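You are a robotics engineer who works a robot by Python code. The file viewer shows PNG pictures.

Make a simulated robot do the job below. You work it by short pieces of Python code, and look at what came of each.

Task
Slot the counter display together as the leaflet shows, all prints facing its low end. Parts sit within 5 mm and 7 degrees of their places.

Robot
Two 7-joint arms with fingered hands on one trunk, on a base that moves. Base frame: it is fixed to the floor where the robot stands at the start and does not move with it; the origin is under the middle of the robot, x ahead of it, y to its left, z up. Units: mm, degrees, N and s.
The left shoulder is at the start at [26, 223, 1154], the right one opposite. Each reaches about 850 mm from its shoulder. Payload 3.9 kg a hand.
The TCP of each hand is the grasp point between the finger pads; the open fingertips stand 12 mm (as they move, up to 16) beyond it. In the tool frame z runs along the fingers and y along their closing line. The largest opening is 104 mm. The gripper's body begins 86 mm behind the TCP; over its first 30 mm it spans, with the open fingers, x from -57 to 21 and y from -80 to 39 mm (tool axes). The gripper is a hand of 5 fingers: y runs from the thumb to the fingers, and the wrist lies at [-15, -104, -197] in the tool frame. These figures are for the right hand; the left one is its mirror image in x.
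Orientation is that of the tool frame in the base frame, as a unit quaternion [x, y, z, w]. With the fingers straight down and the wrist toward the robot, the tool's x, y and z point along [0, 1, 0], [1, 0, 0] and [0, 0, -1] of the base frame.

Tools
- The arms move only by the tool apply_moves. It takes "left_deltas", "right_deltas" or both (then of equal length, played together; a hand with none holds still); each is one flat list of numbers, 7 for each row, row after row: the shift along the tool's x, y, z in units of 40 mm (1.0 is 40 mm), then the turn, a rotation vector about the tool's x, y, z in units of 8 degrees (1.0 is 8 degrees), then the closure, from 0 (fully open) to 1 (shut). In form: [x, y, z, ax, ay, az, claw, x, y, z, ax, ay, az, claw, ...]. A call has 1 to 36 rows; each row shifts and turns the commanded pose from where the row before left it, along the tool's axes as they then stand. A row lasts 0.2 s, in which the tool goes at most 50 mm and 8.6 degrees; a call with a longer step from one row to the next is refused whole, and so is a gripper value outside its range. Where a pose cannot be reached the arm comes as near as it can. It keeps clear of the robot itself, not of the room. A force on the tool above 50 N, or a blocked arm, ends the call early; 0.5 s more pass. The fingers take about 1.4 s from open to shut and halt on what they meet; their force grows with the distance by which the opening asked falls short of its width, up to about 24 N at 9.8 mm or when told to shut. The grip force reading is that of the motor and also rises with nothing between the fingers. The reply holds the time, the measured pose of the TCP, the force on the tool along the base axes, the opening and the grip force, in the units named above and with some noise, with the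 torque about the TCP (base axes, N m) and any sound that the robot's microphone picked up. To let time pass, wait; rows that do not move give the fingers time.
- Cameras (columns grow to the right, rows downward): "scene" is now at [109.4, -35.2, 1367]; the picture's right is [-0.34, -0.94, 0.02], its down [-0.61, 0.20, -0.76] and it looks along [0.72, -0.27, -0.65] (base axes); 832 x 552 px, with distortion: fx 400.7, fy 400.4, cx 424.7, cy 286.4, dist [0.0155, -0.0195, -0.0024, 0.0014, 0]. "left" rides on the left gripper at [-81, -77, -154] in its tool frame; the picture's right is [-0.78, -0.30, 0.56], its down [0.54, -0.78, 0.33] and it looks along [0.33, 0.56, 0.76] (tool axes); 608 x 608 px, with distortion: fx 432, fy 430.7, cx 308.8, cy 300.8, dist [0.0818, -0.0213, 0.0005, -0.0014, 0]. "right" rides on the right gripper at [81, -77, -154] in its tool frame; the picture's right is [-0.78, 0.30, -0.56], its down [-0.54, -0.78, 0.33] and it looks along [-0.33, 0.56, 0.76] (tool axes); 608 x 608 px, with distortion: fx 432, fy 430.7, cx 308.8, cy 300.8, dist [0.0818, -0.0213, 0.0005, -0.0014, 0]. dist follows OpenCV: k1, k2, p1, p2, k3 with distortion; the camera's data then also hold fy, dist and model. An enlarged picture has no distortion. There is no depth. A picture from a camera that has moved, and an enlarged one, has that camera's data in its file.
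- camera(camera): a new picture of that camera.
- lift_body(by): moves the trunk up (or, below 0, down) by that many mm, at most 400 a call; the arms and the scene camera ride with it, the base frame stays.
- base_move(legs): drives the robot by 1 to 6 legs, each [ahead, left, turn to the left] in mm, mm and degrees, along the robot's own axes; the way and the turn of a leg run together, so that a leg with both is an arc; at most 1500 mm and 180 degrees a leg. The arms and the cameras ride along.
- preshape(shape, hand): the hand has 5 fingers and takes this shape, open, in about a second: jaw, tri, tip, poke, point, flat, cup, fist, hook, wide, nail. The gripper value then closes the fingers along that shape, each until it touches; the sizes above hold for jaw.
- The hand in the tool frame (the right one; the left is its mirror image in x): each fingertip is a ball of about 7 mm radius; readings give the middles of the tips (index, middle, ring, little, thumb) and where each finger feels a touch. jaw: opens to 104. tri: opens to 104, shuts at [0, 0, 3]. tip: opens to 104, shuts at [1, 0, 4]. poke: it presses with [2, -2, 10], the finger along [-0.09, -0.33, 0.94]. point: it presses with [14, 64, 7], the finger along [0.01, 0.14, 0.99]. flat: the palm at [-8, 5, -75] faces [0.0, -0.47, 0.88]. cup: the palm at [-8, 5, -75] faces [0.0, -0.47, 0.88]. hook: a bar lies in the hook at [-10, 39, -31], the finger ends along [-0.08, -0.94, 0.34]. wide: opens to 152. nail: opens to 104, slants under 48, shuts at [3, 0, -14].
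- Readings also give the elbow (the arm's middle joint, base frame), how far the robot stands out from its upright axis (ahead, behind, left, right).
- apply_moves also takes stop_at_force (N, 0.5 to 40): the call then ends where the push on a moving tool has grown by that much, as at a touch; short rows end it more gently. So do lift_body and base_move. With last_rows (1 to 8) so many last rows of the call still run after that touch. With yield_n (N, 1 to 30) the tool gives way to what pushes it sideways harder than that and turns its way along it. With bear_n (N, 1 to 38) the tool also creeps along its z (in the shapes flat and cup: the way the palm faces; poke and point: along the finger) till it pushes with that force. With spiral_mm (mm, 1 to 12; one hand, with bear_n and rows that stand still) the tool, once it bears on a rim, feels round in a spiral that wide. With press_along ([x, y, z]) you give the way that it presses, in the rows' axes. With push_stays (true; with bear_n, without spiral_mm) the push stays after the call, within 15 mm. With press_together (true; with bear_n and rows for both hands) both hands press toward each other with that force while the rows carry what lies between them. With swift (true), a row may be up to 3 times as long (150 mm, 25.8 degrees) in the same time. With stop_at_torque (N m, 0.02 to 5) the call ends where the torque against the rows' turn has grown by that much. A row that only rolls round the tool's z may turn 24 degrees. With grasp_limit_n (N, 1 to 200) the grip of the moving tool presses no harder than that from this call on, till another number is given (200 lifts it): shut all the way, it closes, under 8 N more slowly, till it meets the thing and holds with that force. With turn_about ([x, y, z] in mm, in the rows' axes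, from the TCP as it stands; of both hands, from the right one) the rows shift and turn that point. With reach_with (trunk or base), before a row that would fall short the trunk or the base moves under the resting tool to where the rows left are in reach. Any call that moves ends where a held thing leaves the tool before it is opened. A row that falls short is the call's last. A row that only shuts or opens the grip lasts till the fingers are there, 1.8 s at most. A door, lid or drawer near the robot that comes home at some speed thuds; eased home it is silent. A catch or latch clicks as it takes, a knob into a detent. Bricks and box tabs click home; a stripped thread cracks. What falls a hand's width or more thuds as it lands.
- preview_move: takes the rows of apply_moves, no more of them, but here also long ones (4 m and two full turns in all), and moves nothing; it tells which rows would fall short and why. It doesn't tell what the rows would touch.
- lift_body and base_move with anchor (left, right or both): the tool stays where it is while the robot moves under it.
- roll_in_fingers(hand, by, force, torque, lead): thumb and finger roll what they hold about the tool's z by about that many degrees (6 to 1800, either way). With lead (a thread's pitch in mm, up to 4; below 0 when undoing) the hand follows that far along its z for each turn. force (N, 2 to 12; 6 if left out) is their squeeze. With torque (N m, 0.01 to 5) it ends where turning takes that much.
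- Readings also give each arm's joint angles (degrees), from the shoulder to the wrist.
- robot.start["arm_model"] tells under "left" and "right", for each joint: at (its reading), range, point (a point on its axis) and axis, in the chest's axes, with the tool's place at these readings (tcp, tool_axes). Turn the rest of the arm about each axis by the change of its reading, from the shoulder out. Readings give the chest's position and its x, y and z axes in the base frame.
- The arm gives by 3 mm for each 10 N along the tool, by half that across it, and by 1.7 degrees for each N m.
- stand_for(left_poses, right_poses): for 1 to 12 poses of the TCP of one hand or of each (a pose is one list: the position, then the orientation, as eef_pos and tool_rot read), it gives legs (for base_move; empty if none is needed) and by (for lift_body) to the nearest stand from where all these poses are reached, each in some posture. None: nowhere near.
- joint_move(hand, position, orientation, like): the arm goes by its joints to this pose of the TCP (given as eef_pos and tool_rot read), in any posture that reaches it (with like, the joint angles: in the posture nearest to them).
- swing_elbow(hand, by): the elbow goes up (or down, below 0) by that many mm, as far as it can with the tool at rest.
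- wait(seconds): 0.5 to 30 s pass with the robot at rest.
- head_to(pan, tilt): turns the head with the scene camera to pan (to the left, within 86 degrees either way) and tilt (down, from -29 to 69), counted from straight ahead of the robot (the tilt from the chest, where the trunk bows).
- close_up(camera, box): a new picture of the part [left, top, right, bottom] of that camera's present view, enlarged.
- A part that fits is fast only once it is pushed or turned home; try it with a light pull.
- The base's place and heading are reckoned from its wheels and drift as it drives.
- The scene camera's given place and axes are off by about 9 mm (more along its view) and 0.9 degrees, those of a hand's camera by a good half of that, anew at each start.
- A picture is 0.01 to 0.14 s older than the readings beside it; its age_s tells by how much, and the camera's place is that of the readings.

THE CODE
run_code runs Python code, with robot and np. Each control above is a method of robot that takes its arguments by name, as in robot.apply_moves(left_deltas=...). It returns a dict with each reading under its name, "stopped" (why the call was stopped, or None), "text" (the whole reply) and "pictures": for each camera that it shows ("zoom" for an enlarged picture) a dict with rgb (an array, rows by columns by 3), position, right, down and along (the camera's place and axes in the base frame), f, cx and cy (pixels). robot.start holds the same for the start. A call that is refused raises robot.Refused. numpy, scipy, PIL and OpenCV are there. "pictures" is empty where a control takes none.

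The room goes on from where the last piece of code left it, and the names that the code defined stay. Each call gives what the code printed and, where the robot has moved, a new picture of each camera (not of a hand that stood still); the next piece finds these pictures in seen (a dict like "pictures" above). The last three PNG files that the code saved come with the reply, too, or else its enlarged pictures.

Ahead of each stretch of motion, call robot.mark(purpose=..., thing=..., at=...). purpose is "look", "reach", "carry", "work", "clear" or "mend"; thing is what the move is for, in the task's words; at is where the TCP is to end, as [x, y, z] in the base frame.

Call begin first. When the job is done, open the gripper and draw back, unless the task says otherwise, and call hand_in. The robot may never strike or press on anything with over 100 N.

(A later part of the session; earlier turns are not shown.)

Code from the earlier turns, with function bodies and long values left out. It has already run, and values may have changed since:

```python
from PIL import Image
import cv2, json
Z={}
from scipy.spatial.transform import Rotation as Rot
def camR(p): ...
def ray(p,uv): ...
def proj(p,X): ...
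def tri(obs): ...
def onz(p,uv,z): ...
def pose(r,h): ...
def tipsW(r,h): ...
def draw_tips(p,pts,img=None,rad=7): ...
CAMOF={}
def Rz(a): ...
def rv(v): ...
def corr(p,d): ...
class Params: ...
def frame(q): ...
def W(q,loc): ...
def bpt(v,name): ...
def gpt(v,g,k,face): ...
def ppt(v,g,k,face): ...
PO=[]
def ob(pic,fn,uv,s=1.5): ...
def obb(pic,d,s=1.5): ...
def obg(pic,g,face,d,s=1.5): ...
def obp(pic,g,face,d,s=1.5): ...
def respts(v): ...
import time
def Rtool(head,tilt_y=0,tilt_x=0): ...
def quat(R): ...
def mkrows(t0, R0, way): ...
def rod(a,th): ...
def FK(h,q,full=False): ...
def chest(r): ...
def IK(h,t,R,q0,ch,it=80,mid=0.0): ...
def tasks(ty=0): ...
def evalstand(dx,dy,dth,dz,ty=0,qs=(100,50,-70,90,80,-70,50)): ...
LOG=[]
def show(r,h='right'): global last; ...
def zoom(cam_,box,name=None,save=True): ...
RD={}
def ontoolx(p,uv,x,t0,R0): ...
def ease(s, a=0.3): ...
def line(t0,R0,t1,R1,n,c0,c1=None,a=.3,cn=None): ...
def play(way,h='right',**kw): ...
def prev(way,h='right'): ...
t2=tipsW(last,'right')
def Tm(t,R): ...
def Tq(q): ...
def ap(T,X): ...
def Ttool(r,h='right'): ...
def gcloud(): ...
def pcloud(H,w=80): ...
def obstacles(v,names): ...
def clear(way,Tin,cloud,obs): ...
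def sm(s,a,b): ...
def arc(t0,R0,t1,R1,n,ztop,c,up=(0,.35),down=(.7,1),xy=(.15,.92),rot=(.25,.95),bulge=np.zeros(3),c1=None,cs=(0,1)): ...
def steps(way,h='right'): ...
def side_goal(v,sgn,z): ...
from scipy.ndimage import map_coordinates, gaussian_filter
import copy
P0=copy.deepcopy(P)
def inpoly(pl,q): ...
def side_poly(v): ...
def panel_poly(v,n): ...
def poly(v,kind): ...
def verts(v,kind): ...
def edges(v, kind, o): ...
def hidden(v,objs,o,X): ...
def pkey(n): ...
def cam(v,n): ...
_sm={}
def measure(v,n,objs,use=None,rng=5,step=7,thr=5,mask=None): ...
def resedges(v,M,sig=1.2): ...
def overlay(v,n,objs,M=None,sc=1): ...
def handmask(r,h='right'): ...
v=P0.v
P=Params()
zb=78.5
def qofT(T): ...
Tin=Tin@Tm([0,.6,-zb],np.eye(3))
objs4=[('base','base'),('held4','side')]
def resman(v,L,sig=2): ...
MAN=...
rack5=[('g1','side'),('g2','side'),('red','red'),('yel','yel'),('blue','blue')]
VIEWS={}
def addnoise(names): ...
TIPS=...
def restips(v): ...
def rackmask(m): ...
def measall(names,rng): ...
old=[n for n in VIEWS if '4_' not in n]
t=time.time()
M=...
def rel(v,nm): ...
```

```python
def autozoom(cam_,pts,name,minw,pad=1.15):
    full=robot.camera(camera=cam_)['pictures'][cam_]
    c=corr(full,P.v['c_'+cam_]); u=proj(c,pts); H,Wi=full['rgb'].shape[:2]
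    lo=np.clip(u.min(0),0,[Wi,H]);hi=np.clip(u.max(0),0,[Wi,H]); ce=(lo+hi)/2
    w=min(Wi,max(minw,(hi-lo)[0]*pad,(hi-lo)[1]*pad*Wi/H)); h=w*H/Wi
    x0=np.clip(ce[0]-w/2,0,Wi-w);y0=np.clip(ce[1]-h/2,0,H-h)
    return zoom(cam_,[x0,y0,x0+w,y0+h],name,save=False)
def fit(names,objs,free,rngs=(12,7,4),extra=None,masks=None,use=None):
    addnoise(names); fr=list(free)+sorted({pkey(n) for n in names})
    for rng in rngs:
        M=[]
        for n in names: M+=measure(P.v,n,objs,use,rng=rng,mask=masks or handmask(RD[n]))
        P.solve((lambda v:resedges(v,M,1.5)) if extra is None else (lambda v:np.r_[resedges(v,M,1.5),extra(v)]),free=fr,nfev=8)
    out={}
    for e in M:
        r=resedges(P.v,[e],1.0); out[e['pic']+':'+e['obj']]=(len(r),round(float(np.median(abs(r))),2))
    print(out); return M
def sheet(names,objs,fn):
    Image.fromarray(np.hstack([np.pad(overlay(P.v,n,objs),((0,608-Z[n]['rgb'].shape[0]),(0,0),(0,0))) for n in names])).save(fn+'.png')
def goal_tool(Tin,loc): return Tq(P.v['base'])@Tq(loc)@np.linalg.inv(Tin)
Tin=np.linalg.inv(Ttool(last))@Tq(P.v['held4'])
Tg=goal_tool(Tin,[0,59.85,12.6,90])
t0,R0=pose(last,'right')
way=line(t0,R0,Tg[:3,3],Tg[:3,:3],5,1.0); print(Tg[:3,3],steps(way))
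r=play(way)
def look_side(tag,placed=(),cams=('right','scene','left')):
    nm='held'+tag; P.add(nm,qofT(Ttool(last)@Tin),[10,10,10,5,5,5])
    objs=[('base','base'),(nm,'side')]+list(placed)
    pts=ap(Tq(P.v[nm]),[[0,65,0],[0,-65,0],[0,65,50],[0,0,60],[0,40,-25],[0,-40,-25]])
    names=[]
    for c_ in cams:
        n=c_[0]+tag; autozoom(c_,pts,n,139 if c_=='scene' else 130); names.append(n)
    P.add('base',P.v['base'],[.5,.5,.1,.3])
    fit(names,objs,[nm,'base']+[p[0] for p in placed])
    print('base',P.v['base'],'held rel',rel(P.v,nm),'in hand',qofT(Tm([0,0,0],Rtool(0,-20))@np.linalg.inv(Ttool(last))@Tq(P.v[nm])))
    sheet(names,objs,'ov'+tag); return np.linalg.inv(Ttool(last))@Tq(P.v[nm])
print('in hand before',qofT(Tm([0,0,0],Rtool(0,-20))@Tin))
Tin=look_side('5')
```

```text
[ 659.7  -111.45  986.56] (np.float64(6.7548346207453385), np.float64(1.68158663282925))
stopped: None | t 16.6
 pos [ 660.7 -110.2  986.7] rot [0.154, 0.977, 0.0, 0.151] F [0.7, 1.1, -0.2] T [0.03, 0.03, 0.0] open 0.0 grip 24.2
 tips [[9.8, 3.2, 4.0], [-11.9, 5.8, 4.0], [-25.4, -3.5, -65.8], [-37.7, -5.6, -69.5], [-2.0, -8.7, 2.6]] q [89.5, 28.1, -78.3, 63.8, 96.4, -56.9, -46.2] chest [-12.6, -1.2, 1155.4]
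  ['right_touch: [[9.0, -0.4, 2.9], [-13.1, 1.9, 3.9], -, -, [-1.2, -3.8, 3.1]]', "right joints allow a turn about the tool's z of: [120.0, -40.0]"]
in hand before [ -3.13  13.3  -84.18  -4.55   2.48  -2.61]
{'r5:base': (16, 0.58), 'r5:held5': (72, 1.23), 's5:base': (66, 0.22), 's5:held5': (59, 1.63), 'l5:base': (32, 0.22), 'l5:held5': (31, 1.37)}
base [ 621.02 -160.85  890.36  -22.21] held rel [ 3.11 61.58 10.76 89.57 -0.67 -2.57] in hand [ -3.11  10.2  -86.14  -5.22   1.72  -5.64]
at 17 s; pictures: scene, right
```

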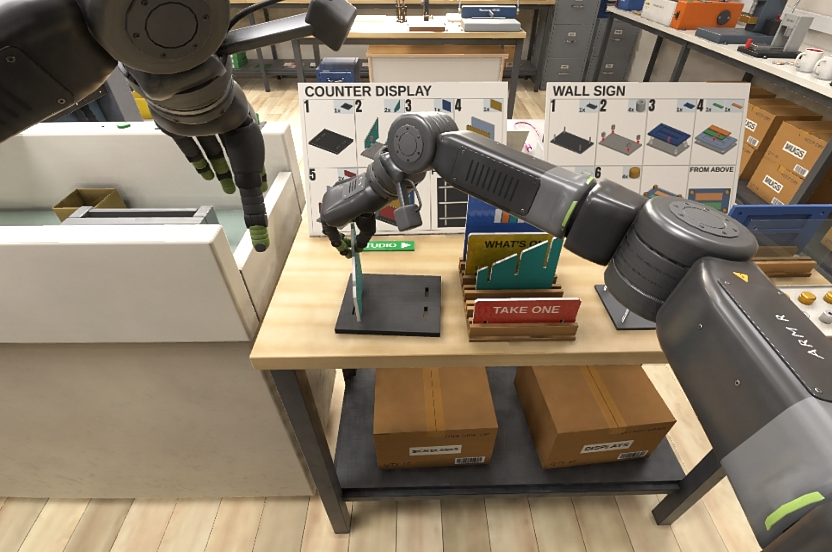

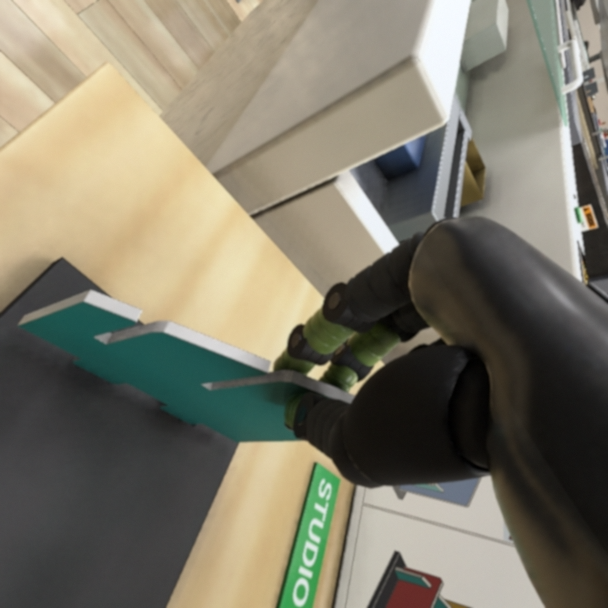

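View /workdir/runs/start0/ov5.png

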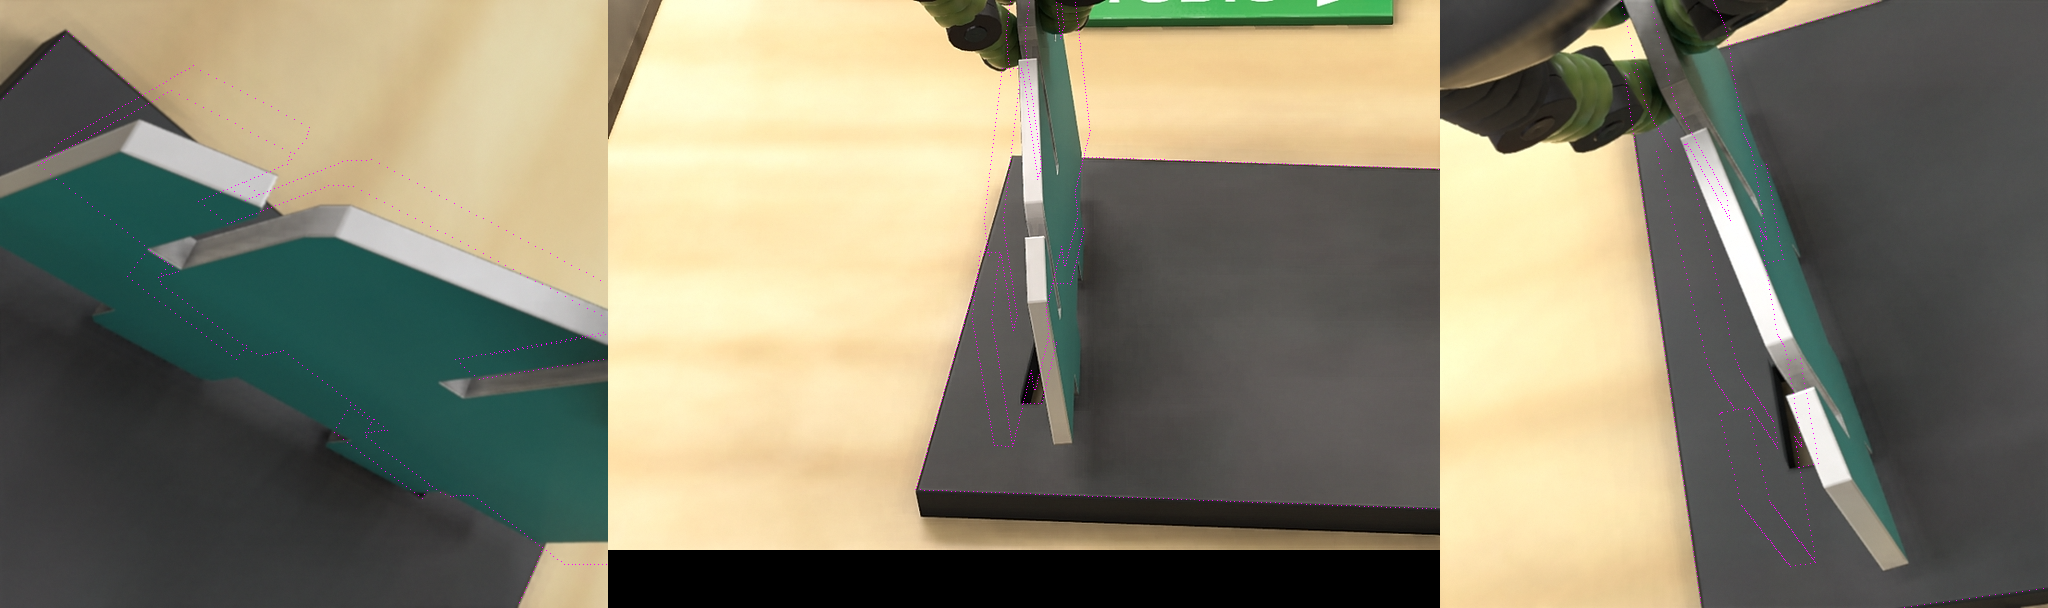

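```python
MAN=[('r5','held5','side',{1:(121,151),4:(149,249),5:(183,269),7:(335,238),10:(439,383),11:(463,398),21:(546,543),35:(139,120),41:(352,205),36:(277,176)}),
('s5','held5','side',{0:(1071-608,443),1:(1046-608,301),34:(1054-608,443),35:(1028-608,301)}),
('l5','held5','side',{0:(1908-1440,563),1:(1850-1440,482),34:(1885-1440,570),35:(1826-1440,488)})]
P.add('held5',P.v['held5'],[30,30,30,25,25,25])
P.solve(lambda v:resman(v,MAN),free=['held5'])
objs=[('base','base'),('held5','side')]
fit(['r5','s5','l5'],objs,['held5','base'],rngs=(6,4))
Tin=np.linalg.inv(Ttool(last))@Tq(P.v['held5'])
def inhand(Tin,ty=-20): return qofT(Tm([0,0,0],Rtool(0,ty))@Tin)
print('base',P.v['base'],'held rel',rel(P.v,'held5'),'in hand',inhand(Tin))
r=robot.camera(camera='right'); print(r['text'])
print({k:r[k] for k in r if k not in('pictures','text')})
```

```text
{'r5:base': (14, 0.13), 'r5:held5': (317, 0.28), 's5:base': (74, 0.16), 's5:held5': (204, 0.32), 'l5:base': (41, 0.19), 'l5:held5': (238, 0.28)}
base [ 620.98 -160.97  890.37  -22.18] held rel [-3.74 53.25 13.83 98.24  1.88  2.49] in hand [-10.81  17.91 -83.08   3.36   4.71  -0.18]
taken
{'stopped': None, 'taken': ''}
at 17 s; pictures: none, as the robot has not moved
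```

```python
r=robot.wait(seconds=0.8); show(r)
p=robot.camera(camera='right')['pictures']['right']; Image.fromarray(p['rgb']).save('w1.png')
```

```text
stopped: None | t 17.4
 pos [ 660.7 -110.4  986.8] rot [0.155, 0.976, -0.002, 0.151] F [0.1, 0.8, -0.3] T [0.02, 0.0, -0.02] open 0.0 grip 23.1
 tips [[7.1, 4.0, 2.9], [-12.2, 7.1, 3.9], [-25.4, -3.5, -65.8], [-37.7, -5.6, -69.5], [-4.4, -7.7, 3.1]] q [89.6, 28.1, -78.3, 63.8, 96.3, -56.9, -46.1] chest [-12.6, -1.3, 1155.4]
  ['left_mean force: [0.03, -0.44, 0.22]', 'right_mean force: [0.26, 0.19, -0.28]', 'right_touch: [[6.1, -0.6, 2.7], [-13.1, 1.4, 4.2], -, -, [-3.8, -4.0, 3.8]]']
at 17 s; pictures: scene, w1.png
```

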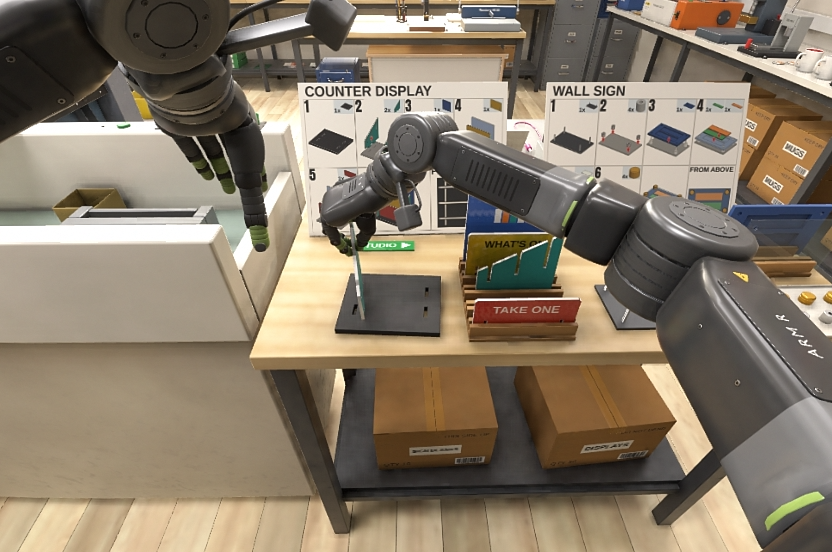

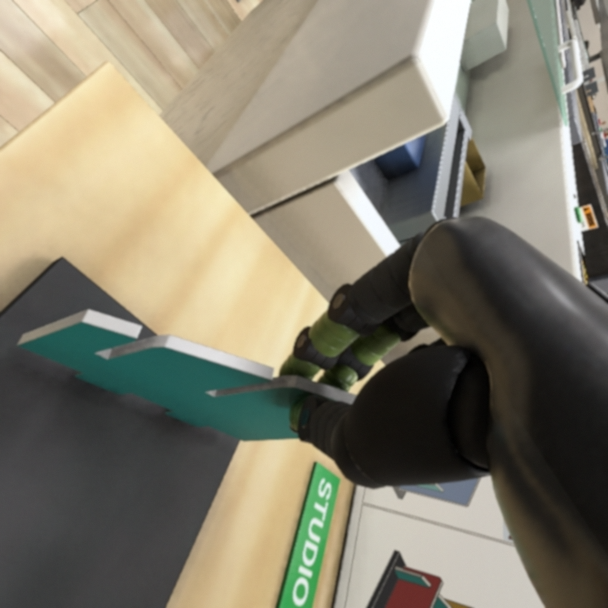

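```python
r=robot.apply_moves(right_deltas=[0,0,0,0,0,0,1.0]*3,grasp_limit_n=9); show(r)
ims=[robot.camera(camera='right')['pictures']['right']['rgb']]
for i in range(2):
    r=robot.wait(seconds=0.5); show(r); ims.append(robot.camera(camera='right')['pictures']['right']['rgb'])
Image.fromarray(np.hstack([i[230:480,0:400] for i in ims])).save('w2.png')
```

```text
stopped: None | t 18.5
 pos [ 660.7 -110.5  986.8] rot [0.155, 0.976, -0.002, 0.151] F [0.2, -0.8, -0.6] T [0.0, 0.02, -0.02] open 0.0 grip 10.1
 tips [[7.8, 5.8, 4.0], [-8.9, 9.2, 3.5], [-25.4, -3.5, -65.8], [-37.7, -5.6, -69.5], [-2.8, -7.6, 3.0]] q [89.6, 28.1, -78.3, 63.8, 96.3, -56.9, -46.1] chest [-12.6, -1.3, 1155.4]
  ['left_mean force: [0.06, -0.05, 0.07]', 'right_mean force: [0.01, 0.02, -0.17]', 'right_touch: [[7.1, 1.5, 2.7], [-9.9, 2.9, 3.8], -, -, [-3.4, -3.0, 3.8]]', "right joints allow a turn about the tool's z of: [120.0, -40.0]"]
stopped: None | t 19.0
 pos [ 660.7 -110.5  986.8] rot [0.155, 0.976, -0.002, 0.151] F [-0.8, 0.0, 0.2] T [-0.01, 0.02, -0.04] open 0.0 grip 9.1
 tips [[9.0, 5.2, 3.7], [-8.1, 7.5, 4.7], [-25.4, -3.5, -65.8], [-37.7, -5.6, -69.5], [-1.4, -8.8, 2.5]] q [89.6, 28.1, -78.3, 63.8, 96.3, -56.9, -46.1] chest [-12.6, -1.3, 1155.4]
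  ['left_mean force: [0.36, -0.02, 0.17]', 'right_mean force: [-0.1, 0.03, -0.58]', 'right_touch: [[8.3, 0.4, 3.8], [-8.7, 2.1, 4.1], -, -, [-1.7, -4.1, 4.7]]']
stopped: None | t 19.5
 pos [ 660.7 -110.4  986.8] rot [0.155, 0.976, -0.002, 0.151] F [-0.3, 1.2, -1.1] T [-0.01, 0.0, -0.01] open 0.0 grip 9.1
 tips [[9.0, 5.2, 3.7], [-8.2, 8.2, 5.0], [-25.4, -3.5, -65.8], [-37.7, -5.6, -69.5], [-1.4, -8.8, 2.5]] q [89.6, 28.1, -78.3, 63.8, 96.3, -56.9, -46.1] chest [-12.6, -1.3, 1155.4]
  ['left_mean force: [0.01, -0.04, 0.57]', 'right_mean force: [-0.3, 0.6, -0.33]', 'right_touch: [[8.8, 0.6, 3.3], [-9.0, 2.8, 4.3], -, -, [-0.9, -2.9, 4.1]]']
at 20 s; pictures: scene, w2.png
```

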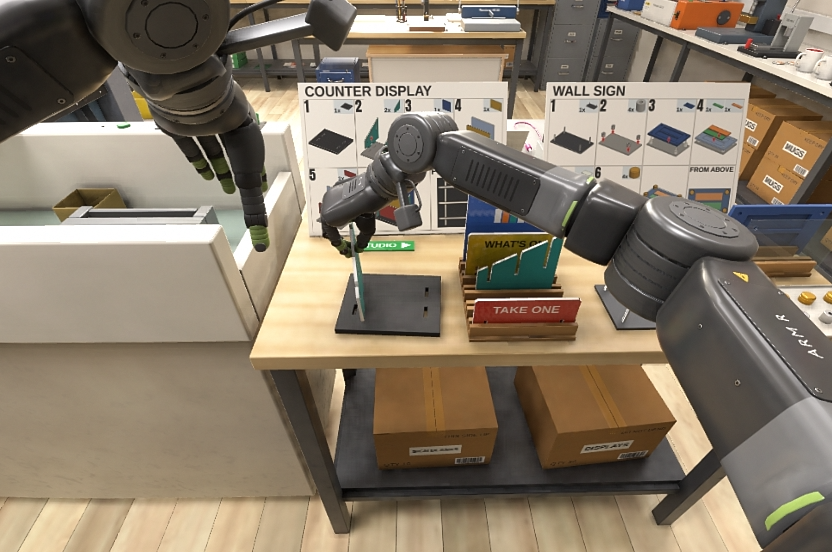

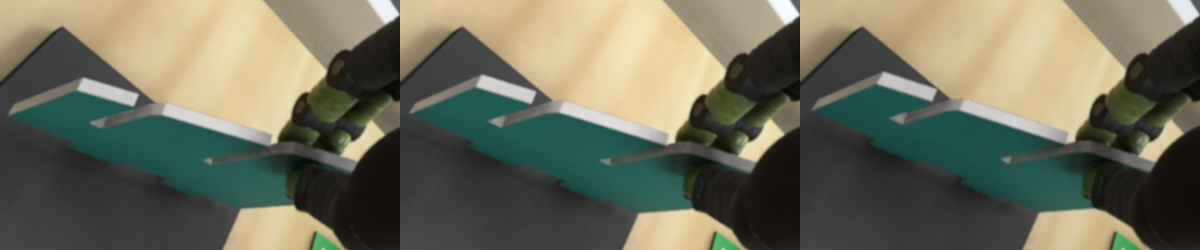

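```python
def coarse(names,objs,nm,pivot,span=(8,5,5),tr=2.0,N=2500):
    v=P.v; kind=dict(objs)[nm]; T0=Tq(v[nm]); data=[]
    for n in names:
        c=cam(v,n); o=c['position']; V,E=edges(v,kind,ap(np.linalg.inv(T0),o)[0]); VW=ap(T0,V)
        A=[];D=[]
        for i,j in E:
            L=np.linalg.norm(VW[i]-VW[j]); k=int(L/4)
            for s in (np.arange(k)+.5)/max(k,1): A.append(VW[i]*(1-s)+VW[j]*s); D.append((VW[j]-VW[i])/L)
        A,D=np.array(A),np.array(D); u=proj(c,A); H,Wi=Z[n]['rgb'].shape[:2]
        ok=~hidden(v,objs,o,A)&~handmask(RD[n])(c,A,u)&(u[:,0]>5)&(u[:,0]<Wi-5)&(u[:,1]>5)&(u[:,1]<H-5); A,D=A[ok],D[ok]
        if len(A)<3: continue
        tn=proj(c,A+D)-proj(c,A); tn/=np.linalg.norm(tn,axis=1)[:,None]; nn=np.c_[-tn[:,1],tn[:,0]]
        im=gaussian_filter(Z[n]['rgb'].astype(float),(1,1,0)); gx=cv2.Sobel(im,cv2.CV_64F,1,0)/8; gy=cv2.Sobel(im,cv2.CV_64F,0,1)/8
        mag=np.sqrt((gx**2+gy**2).sum(2))+1e-6; w=np.minimum(mag,8)/8/mag**2
        J=np.stack([(gx*gx).sum(2)*w,(gx*gy).sum(2)*w,(gy*gy).sum(2)*w],-1)
        data.append((c,A,nn,J,H,Wi))
    rs=np.random.RandomState(0); best=np.zeros(6); sp=np.array([span[1],span[2],span[0],tr,tr,tr],float)
    for sg,k,scale in((7,N,1),(4,N//2,.35),(2,N//2,.12)):
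        X=best+rs.uniform(-1,1,(k,6))*sp*scale; X[0]=best
        Rs=Rot.from_rotvec(np.radians(X[:,:3])).as_matrix(); sc=np.zeros(k)
        for c,A,nn,J,H,Wi in data:
            Jb=gaussian_filter(J,(sg,sg,0)); Y=np.einsum('kij,nj->kni',Rs,A-pivot)+pivot+X[:,None,3:]
            u=proj(c,Y.reshape(-1,3)).reshape(k,-1,2); iu=np.clip(u[...,0].round().astype(int),0,Wi-1); iv=np.clip(u[...,1].round().astype(int),0,H-1)
            j=Jb[iv,iu]; sc+=(j[...,0]*(nn[:,0]**2-.5*nn[:,1]**2)+3*j[...,1]*nn[:,0]*nn[:,1]+j[...,2]*(nn[:,1]**2-.5*nn[:,0]**2)).sum(1)
        best=X[sc.argmax()]
    R=rv(best[:3]); T=Tm(pivot+best[3:]-R@pivot,R)@T0; P.add(nm,qofT(T),[20,20,20,15,15,15])
def look_side(tag,placed=(),cams=('right','scene','left'),span=(6,4,4)):
    nm='held'+tag; P.add(nm,qofT(Ttool(last)@Tin),[10,10,10,5,5,5])
    objs=[('base','base'),(nm,'side')]+list(placed)
    pts=ap(Tq(P.v[nm]),[[0,72,0],[0,-65,0],[0,72,50],[0,0,70],[0,40,-25],[0,-40,-25]])
    names=[]
    for c_ in cams:
        n=c_[0]+tag; autozoom(c_,pts,n,139 if c_=='scene' else 130); names.append(n)
    P.add('base',P.v['base'],[.5,.5,.1,.3])
    fit(names,[('base','base'),(nm,'side')]+list(placed),['base'],rngs=(6,),use=['base'])
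    coarse(names,objs,nm,pose(last,'right')[0],span)
    fit(names,objs,[nm,'base']+[p[0] for p in placed],rngs=(7,4))
    T=np.linalg.inv(Ttool(last))@Tq(P.v[nm])
    print('base',P.v['base'],'held rel',rel(P.v,nm),'in hand',inhand(T))
    sheet(names,objs,'ov'+tag); return T
Tin=look_side('6')
```

```text
{'r6:base': (17, 0.14), 's6:base': (98, 0.14), 'l6:base': (47, 0.15)}
{'r6:base': (20, 0.25), 'r6:held6': (293, 0.26), 's6:base': (108, 0.13), 's6:held6': (210, 0.35), 'l6:base': (63, 0.29), 'l6:held6': (235, 0.21)}
base [ 620.95 -161.07  890.37  -22.19] held rel [ -1.52  50.93  12.64 100.77   3.43   1.64] in hand [-13.04  15.92 -84.19   5.99   6.17  -0.89]
at 20 s; pictures: none, as the robot has not moved
```

```python
Tg=goal_tool(Tin,[0,59.85,12.2,90])
t0,R0=pose(last,'right')
way=line(t0,R0,Tg[:3,3],Tg[:3,:3],5,1.0); print(Tg[:3,3],steps(way))
r=play(way)
Tin=look_side('7')
```

```text
[ 661.51 -110.61  987.21] (np.float64(0.2661660848922318), np.float64(3.2492302639552064))
stopped: None | t 20.9
 pos [ 659.8 -111.1  987.2] rot [0.248, 0.954, 0.014, 0.17] F [-0.4, -0.4, 0.0] T [0.02, 0.0, 0.01] open 0.0 grip 8.9
 tips [[9.4, 6.0, 4.2], [-9.0, 6.6, 4.4], [-25.4, -3.5, -65.8], [-37.7, -5.6, -69.5], [-0.4, -8.7, 3.3]] q [90.3, 31.9, -82.5, 72.9, 86.6, -48.3, -26.7] chest [-12.8, -1.4, 1155.3]
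  ['right_touch: [[9.1, 1.7, 4.7], [-8.8, 1.7, 3.2], -, -, [0.0, -3.5, 2.6]]', "right joints allow a turn about the tool's z of: [110.0, -60.0]"]
{'r7:base': (40, 0.73), 's7:base': (70, 0.17), 'l7:base': (58, 0.36)}
{'r7:base': (60, 0.9), 'r7:held7': (275, 0.3), 's7:base': (78, 0.24), 's7:held7': (200, 0.35), 'l7:base': (82, 0.9), 'l7:held7': (200, 0.22)}
base [ 621.12 -161.32  890.39  -22.16] held rel [ 2.21 65.05 11.71 84.92 -2.56 -2.15] in hand [ -7.05  12.95 -85.18   0.78   3.83  -3.44]
at 21 s; pictures: scene, right
```

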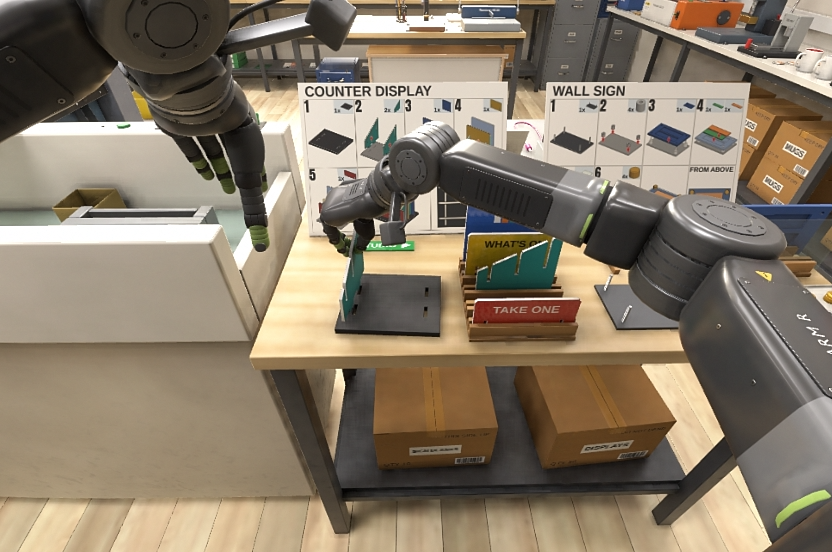

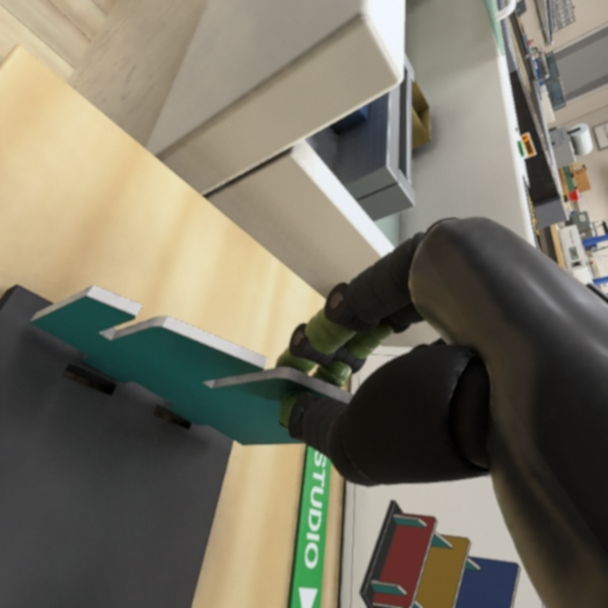

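```python
for i in range(3):
    r=robot.wait(seconds=0.7); last=r; LOG.append(r); print(r['clock'],r['right_eef_pos'],r['right_fingertips'][:2],r['right_fingertips'][4],r['right_grasp_force'])
    Tin=look_side('8%d'%i,span=(4,3,3))
```

```text
21.6 [659.6, -111.4, 987.7] [[9.4, 6.0, 4.2], [-9.0, 6.6, 4.4]] [-0.4, -8.7, 3.3] 9.4
{'r80:base': (64, 0.83), 's80:base': (76, 0.2), 'l80:base': (79, 0.5)}
{'r80:base': (64, 0.87), 'r80:held80': (289, 0.31), 's80:base': (76, 0.22), 's80:held80': (200, 0.35), 'l80:base': (81, 0.71), 'l80:held80': (199, 0.18)}
base [ 621.16 -161.37  890.42  -22.14] held rel [ 2.09 64.65 12.26 84.93 -2.53 -2.17] in hand [ -7.12  12.96 -85.09   0.8    3.86  -3.47]
22.3 [659.6, -111.3, 987.6] [[9.4, 6.0, 4.2], [-9.0, 6.6, 4.4]] [-0.4, -8.7, 3.3] 8.7
{'r81:base': (64, 0.82), 's81:base': (76, 0.21), 'l81:base': (78, 0.5)}
{'r81:base': (64, 0.92), 'r81:held81': (289, 0.3), 's81:base': (76, 0.24), 's81:held81': (200, 0.33), 'l81:base': (80, 0.77), 'l81:held81': (199, 0.19)}
base [ 621.16 -161.41  890.44  -22.12] held rel [ 2.07 64.72 12.24 84.92 -2.53 -2.18] in hand [ -7.16  12.93 -84.99   0.8    3.86  -3.47]
23.0 [659.6, -111.2, 987.6] [[9.4, 6.0, 4.2], [-9.0, 6.6, 4.4]] [-0.4, -8.7, 3.3] 9.4
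{'r82:base': (64, 0.82), 's82:base': (76, 0.18), 'l82:base': (78, 0.51)}
{'r82:base': (64, 0.9), 'r82:held82': (290, 0.31), 's82:base': (75, 0.23), 's82:held82': (200, 0.35), 'l82:base': (80, 0.8), 'l82:held82': (200, 0.17)}
base [ 621.16 -161.41  890.46  -22.13] held rel [ 1.88 64.97 12.15 84.75 -2.59 -2.1 ] in hand [ -7.03  13.09 -85.07   0.63   3.79  -3.41]
at 23 s; pictures: scene
```

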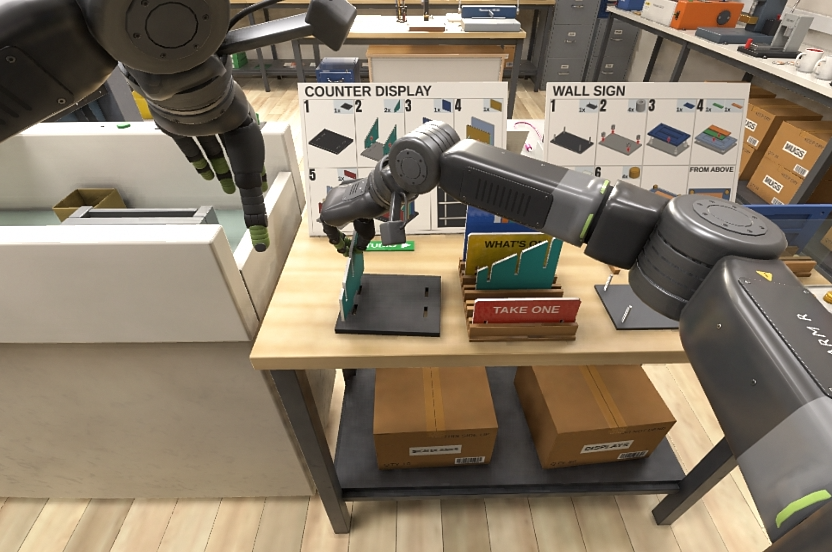

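```python
Tg=goal_tool(Tin,[0,59.85,11.6,90])
t0,R0=pose(last,'right')
way=line(t0,R0,Tg[:3,3],Tg[:3,:3],4,1.0); print(Tg[:3,3],steps(way))
r=play(way)
Tin=look_side('9',span=(4,3,3))
```

```text
[ 661.04 -111.68  986.47] (np.float64(0.665954788274572), np.float64(2.1975205144342658))
stopped: None | t 24.0
 pos [ 662.  -111.8  986.3] rot [0.206, 0.968, 0.005, 0.147] F [-0.1, -0.9, -0.3] T [0.01, 0.0, 0.02] open 0.0 grip 9.0
 tips [[9.4, 6.0, 4.2], [-9.0, 6.6, 4.4], [-25.4, -3.5, -65.8], [-37.7, -5.6, -69.5], [-0.4, -8.7, 3.3]] q [90.1, 29.3, -80.3, 66.5, 93.5, -53.6, -37.6] chest [-12.5, -1.2, 1155.3]
  ['right_touch: [[8.9, 1.5, 4.4], [-9.6, 1.9, 4.6], -, -, [0.2, -3.6, 3.5]]', "right joints allow a turn about the tool's z of: [110.0, -40.0]"]
{'r9:base': (38, 1.33), 's9:base': (74, 0.16), 'l9:base': (62, 0.23)}
{'r9:base': (44, 0.68), 'r9:held9': (292, 0.25), 's9:base': (73, 0.26), 's9:held9': (206, 0.38), 'l9:base': (64, 0.6), 'l9:held9': (216, 0.19)}
base [ 620.72 -161.77  890.43  -22.07] held rel [-1.29 60.7  11.54 89.04 -0.74  0.89] in hand [ -7.53  15.46 -85.13   0.21   3.3   -2.65]
at 24 s; pictures: scene, right
```

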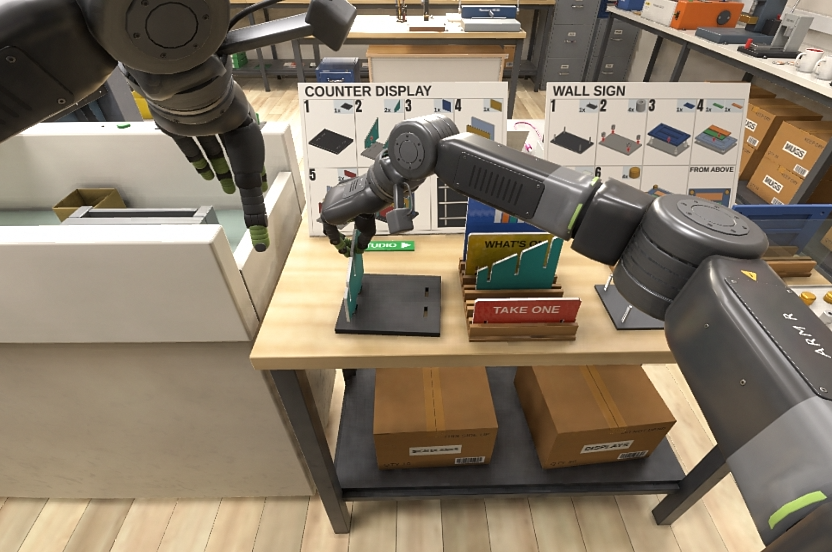

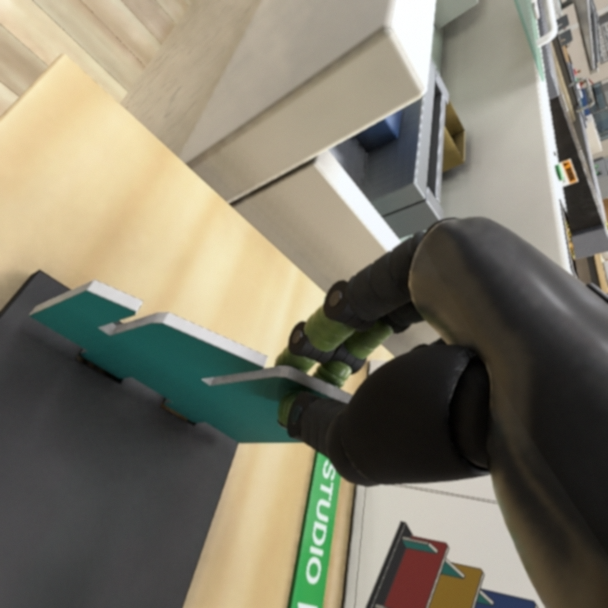

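View /workdir/runs/start0/ov9.png

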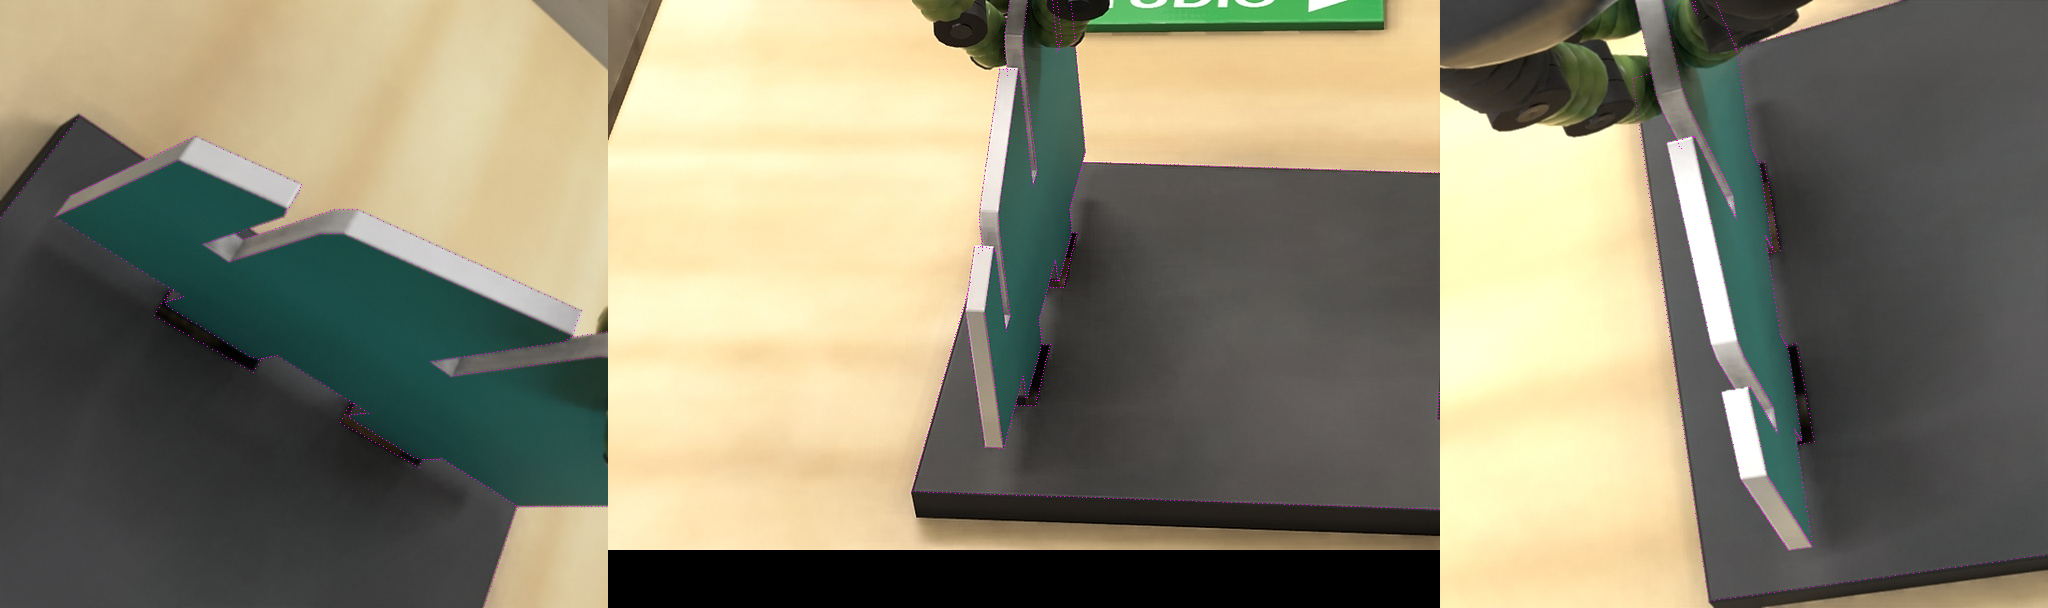

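```python
NS={'scene':[.8,.8,.8,.15,.15,.15],'right':[1.2,1.2,1.2,.35,.35,.35],'left':[1,1,1,.25,.25,.25]}
def addnoise(names):
    for n in names:
        if pkey(n) not in P.v: P.add(pkey(n),np.zeros(6),NS[CAMOF[n]])
BASE0=np.array([621.31,-160.99,890.36,-22.19])
def look_part(tag,kind,pts_loc,placed=(),cams=('right','scene','left'),span=(4,3,3),ty=-20,basefree=False):
    nm='held'+tag; P.add(nm,qofT(Ttool(last)@Tin),[10,10,10,5,5,5])
    objs=[('base','base'),(nm,kind)]+list(placed)
    pts=ap(Tq(P.v[nm]),pts_loc); bp=ap(Tq(P.v['base']),verts(P.v,'base')[:8])
    names=[];wide=[]
    for c_ in cams:
        n=c_[0]+tag; autozoom(c_,pts,n,139 if c_=='scene' else 130); names.append(n)
        autozoom(c_,bp,n+'w',139 if c_=='scene' else 130); wide.append(n+'w')
        P.v.pop(pkey(n),None)
    P.add('base',P.v['base'],[3,3,.01,2])
    bf=['base'] if basefree else []
    fit(wide,objs,bf,rngs=(9,5),use=['base'],quiet=True)
    coarse(names,objs,nm,pose(last,'right')[0],span)
    fit(names+wide,objs,[nm]+bf+[p[0] for p in placed],rngs=(6,3.5))
    T=np.linalg.inv(Ttool(last))@Tq(P.v[nm])
    print('base',P.v['base'],'held rel',rel(P.v,nm),'sd',P.sd[nm],'\nin hand',inhand(T,ty),'cam offs',[P.v[pkey(n)] for n in names])
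    for p in placed: print(p[0],rel(P.v,p[0]))
    sheet(names,objs,'ov'+tag); return T
def fit(names,objs,free,rngs=(12,7,4),extra=None,masks=None,use=None,quiet=False):
    addnoise(names); fr=list(free)+sorted({pkey(n) for n in names})
    for rng in rngs:
        M=[]
        for n in names: M+=measure(P.v,n,objs,use,rng=rng,mask=masks or handmask(RD[n]))
        P.solve((lambda v:resedges(v,M,1.5)) if extra is None else (lambda v:np.r_[resedges(v,M,1.5),extra(v)]),free=fr,nfev=8)
    out={}
    for e in M:
        r=resedges(P.v,[e],1.0); out[e['pic']+':'+e['obj']]=(len(r),round(float(np.median(abs(r))),2))
    if not quiet: print(out)
    return M
SPTS=[[0,72,0],[0,-65,0],[0,72,50],[0,0,70],[0,40,-25],[0,-40,-25]]
P.v['base']=BASE0.copy()
Tin=look_part('10','side',SPTS,span=(2,2,2))
```

```text
{'r10:base': (32, 2.31), 'r10:held10': (203, 0.28), 's10:base': (72, 0.27), 's10:held10': (208, 0.35), 'l10:base': (60, 0.61), 'l10:held10': (213, 0.15), 'r10w:base': (40, 1.89), 'r10w:held10': (181, 0.34), 's10w:base': (144, 0.32), 's10w:held10': (199, 0.4), 'l10w:base': (63, 0.24), 'l10w:held10': (141, 0.16)}
base [ 621.31 -160.99  890.36  -22.19] held rel [-1.16 60.7  11.46 89.12 -0.77  0.83] sd [0.14 0.06 0.22 0.05 0.06 0.11] 
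in hand [ -6.58  14.97 -85.32   0.18   3.27  -2.71] cam offs [array([ 1.08, -1.43,  1.22, -0.04,  0.04, -0.19]), array([0.03, 0.26, 0.19, 0.01, 0.02, 0.07]), array([-0.29, -0.03, -0.18,  0.04,  0.08,  0.02])]
at 24 s; pictures: none, as the robot has not moved
```

```python
objs=[('base','base'),('held10','side')]
a=overlay(P.v,'r10',objs,sc=2)[400:1100,100:1100]; b_=overlay(P.v,'r10w',objs)
Image.fromarray(a).save('d1.png');Image.fromarray(b_).save('d2.png');Image.fromarray(overlay(P.v,'s10w',objs)).save('d3.png')
print({k:x for k,x in Z['r10'].items() if k!='rgb'},{k:x for k,x in Z['r10w'].items() if k!='rgb'})
```

```text
{'position': array([ 516. , -143.5, 1105.4]), 'right': array([ 0.64, -0.01,  0.77]), 'down': array([ 0.25, -0.94, -0.22]), 'along': array([ 0.73,  0.34, -0.6 ]), 'f': 981.3, 'cx': 677.8, 'cy': 187.9, 'age_s': 0.017} {'position': array([ 516. , -143.5, 1105.4]), 'right': array([ 0.64, -0.01,  0.77]), 'down': array([ 0.25, -0.94, -0.22]), 'along': array([ 0.73,  0.34, -0.6 ]), 'f': 687.8, 'cx': 475.1, 'cy': 134.6, 'age_s': 0.017}
at 24 s; pictures: d1.png, d2.png, d3.png
```

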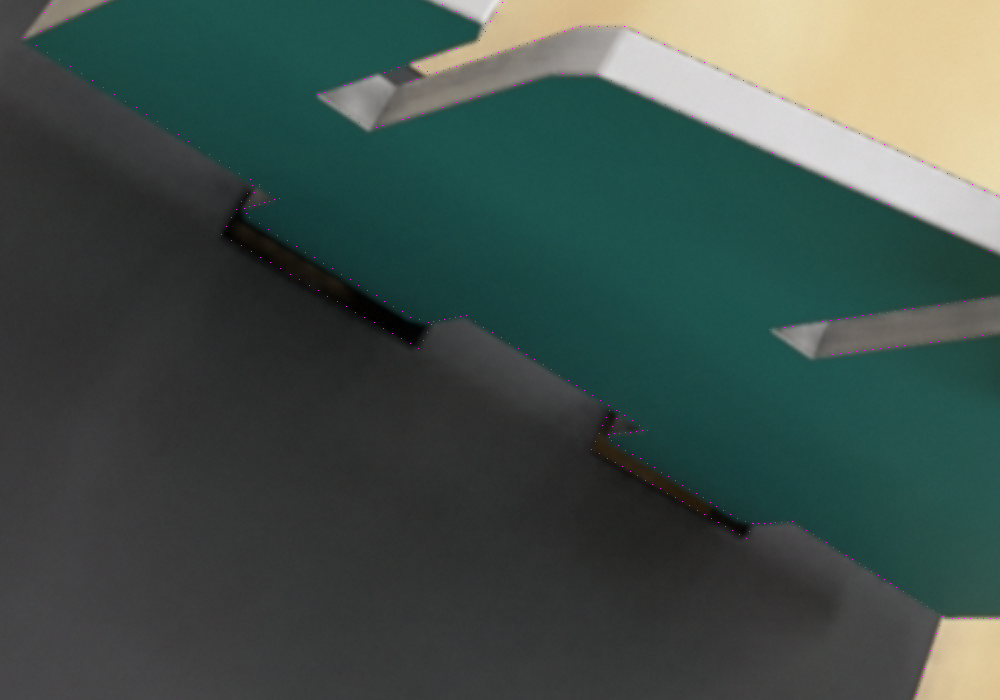

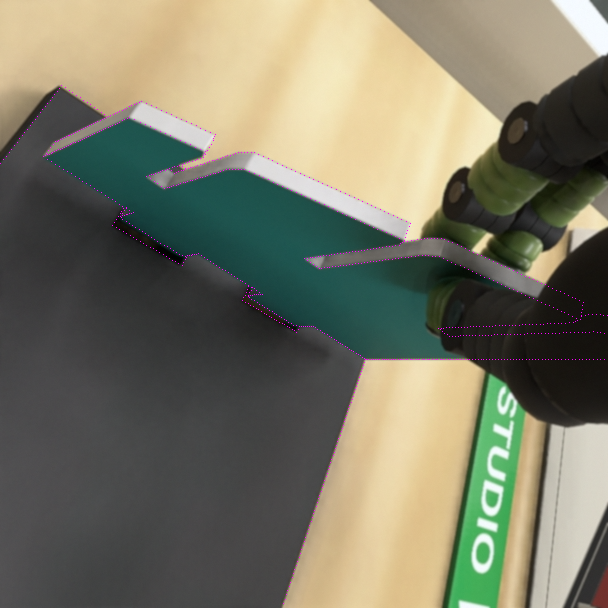

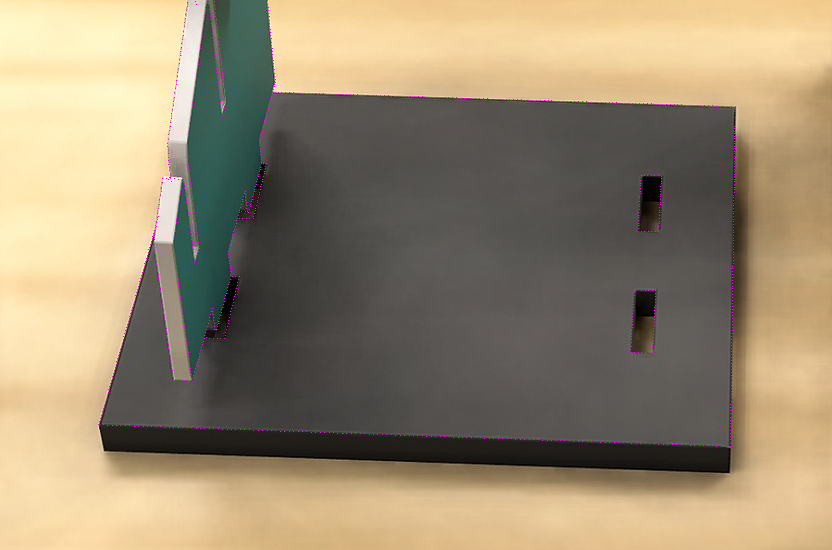

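```python
def tabs(nm,y0):
    T=np.linalg.inv(Tq(P.v['base']))@Tq(P.v[nm]); X=ap(T,[[0,25,-9.4],[0,-25,-9.4]]); print('tab errors (front, back)',X-[[-25,y0,0],[25,y0,0]])
tabs('held10',59.85)
Tg=goal_tool(Tin,[0,59.85,10.6,90])
t0,R0=pose(last,'right')
way=line(t0,R0,Tg[:3,3],Tg[:3,:3],2,1.0,a=0); print(Tg[:3,3],steps(way))
r=play(way)
Tin=look_part('11','side',SPTS,span=(2,2,2)); tabs('held11',59.85)
```

```text
tab errors (front, back) [[-1.29  1.36  2.43]
 [-1.3   0.6   1.7 ]]
[ 662.16 -111.22  985.71] (np.float64(0.42137092518350383), np.float64(0.7154336531454444))
stopped: None | t 24.9
 pos [ 661.  -110.5  985. ] rot [0.195, 0.969, -0.003, 0.153] F [-0.7, 0.4, -1.4] T [0.02, 0.03, 0.0] open 0.0 grip 8.9
 tips [[9.4, 6.0, 4.2], [-9.0, 6.6, 4.4], [-25.4, -3.5, -65.8], [-37.7, -5.6, -69.5], [-0.4, -8.7, 3.3]] q [90.3, 29.0, -80.5, 66.5, 93.1, -54.0, -38.4] chest [-12.6, -1.2, 1155.3]
  ['right_touch: [[9.4, 0.8, 3.5], [-9.4, 1.8, 3.9], -, -, [1.7, -4.7, 2.8]]', "right joints allow a turn about the tool's z of: [110.0, -40.0]"]
{'r11:base': (42, 0.91), 'r11:held11': (291, 0.27), 's11:base': (74, 0.37), 's11:held11': (207, 0.32), 'l11:base': (59, 0.94), 'l11:held11': (213, 0.16), 'r11w:base': (39, 0.68), 'r11w:held11': (213, 0.27), 's11w:base': (146, 0.48), 's11w:held11': (199, 0.33), 'l11w:base': (61, 0.51), 'l11w:held11': (141, 0.16)}
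base [ 621.31 -160.99  890.36  -22.19] held rel [-1.25 59.74 10.21 90.24  0.18  0.14] sd [0.12 0.05 0.2  0.05 0.06 0.1 ] 
in hand [ -6.58  15.   -84.98   0.18   3.28  -2.51] cam offs [array([ 0.31, -0.88,  1.05,  0.02,  0.05, -0.  ]), array([0.01, 0.47, 0.5 , 0.03, 0.02, 0.07]), array([-0.2 , -0.2 , -0.5 ,  0.01,  0.06,  0.02])]
tab errors (front, back) [[-1.27 -0.25  0.87]
 [-1.27 -0.04  0.75]]
at 25 s; pictures: scene
```

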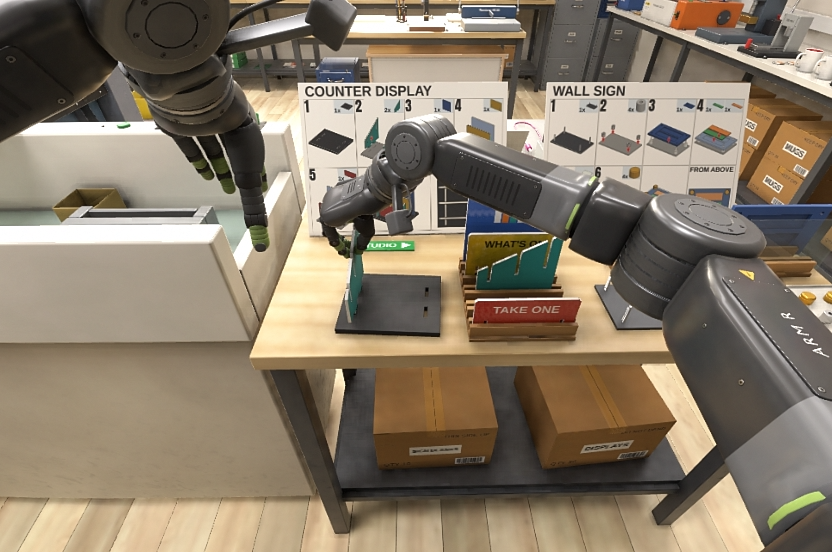

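```python
t0,R0=pose(last,'right'); Rb=Rz(P.v['base'][3])
robot.mark(purpose='carry',thing='first green side',at=[float(x) for x in t0+[0,0,-10.5]])
way=[(t0+Rb@np.array([min(1.2,.6*(i+1)),0.1,-1.6*(i+1)]),R0,1.0) for i in range(7)]
r=play(way,stop_at_force=4)
Tin=look_part('12','side',SPTS,span=(2,2,2)); tabs('held12',59.85)
```

```text
stopped: None | t 26.6
 pos [ 663.  -111.8  975.5] rot [0.196, 0.969, -0.003, 0.153] F [0.1, 0.0, -0.6] T [0.01, 0.0, -0.03] open 0.0 grip 8.9
 tips [[9.4, 6.0, 4.2], [-9.0, 6.6, 4.4], [-25.4, -3.5, -65.8], [-37.7, -5.6, -69.5], [0.7, -8.3, 3.5]] q [89.2, 28.9, -80.4, 66.1, 92.8, -53.2, -39.1] chest [-12.7, -1.3, 1155.4]
  ['right_touch: [[9.3, 1.5, 3.9], [-8.9, 1.2, 3.4], -, -, [0.9, -2.6, 3.0]]', "right joints allow a turn about the tool's z of: [120.0, -40.0]"]
{'r12:base': (38, 0.49), 'r12:held12': (265, 0.28), 's12:base': (73, 0.39), 's12:held12': (185, 0.35), 'l12:base': (55, 0.55), 'l12:held12': (189, 0.13), 'r12w:base': (36, 0.45), 'r12w:held12': (192, 0.25), 's12w:base': (145, 0.47), 's12w:held12': (183, 0.32), 'l12w:base': (59, 0.49), 'l12w:held12': (122, 0.13)}
base [ 621.31 -160.99  890.36  -22.19] held rel [ 0.05 59.41  0.39 90.03  0.22  0.42] sd [0.12 0.05 0.2  0.05 0.06 0.11] 
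in hand [ -6.54  16.01 -85.35   0.08   3.33  -2.25] cam offs [array([ 1.02, -0.39,  0.61,  0.01,  0.03, -0.06]), array([-0.01,  0.39,  0.33,  0.02,  0.02,  0.06]), array([-0.43, -0.2 , -0.54,  0.01,  0.09,  0.02])]
tab errors (front, back) [[-0.02 -0.49 -8.82]
 [-0.02 -0.47 -9.19]]
at 27 s; pictures: scene, right
```

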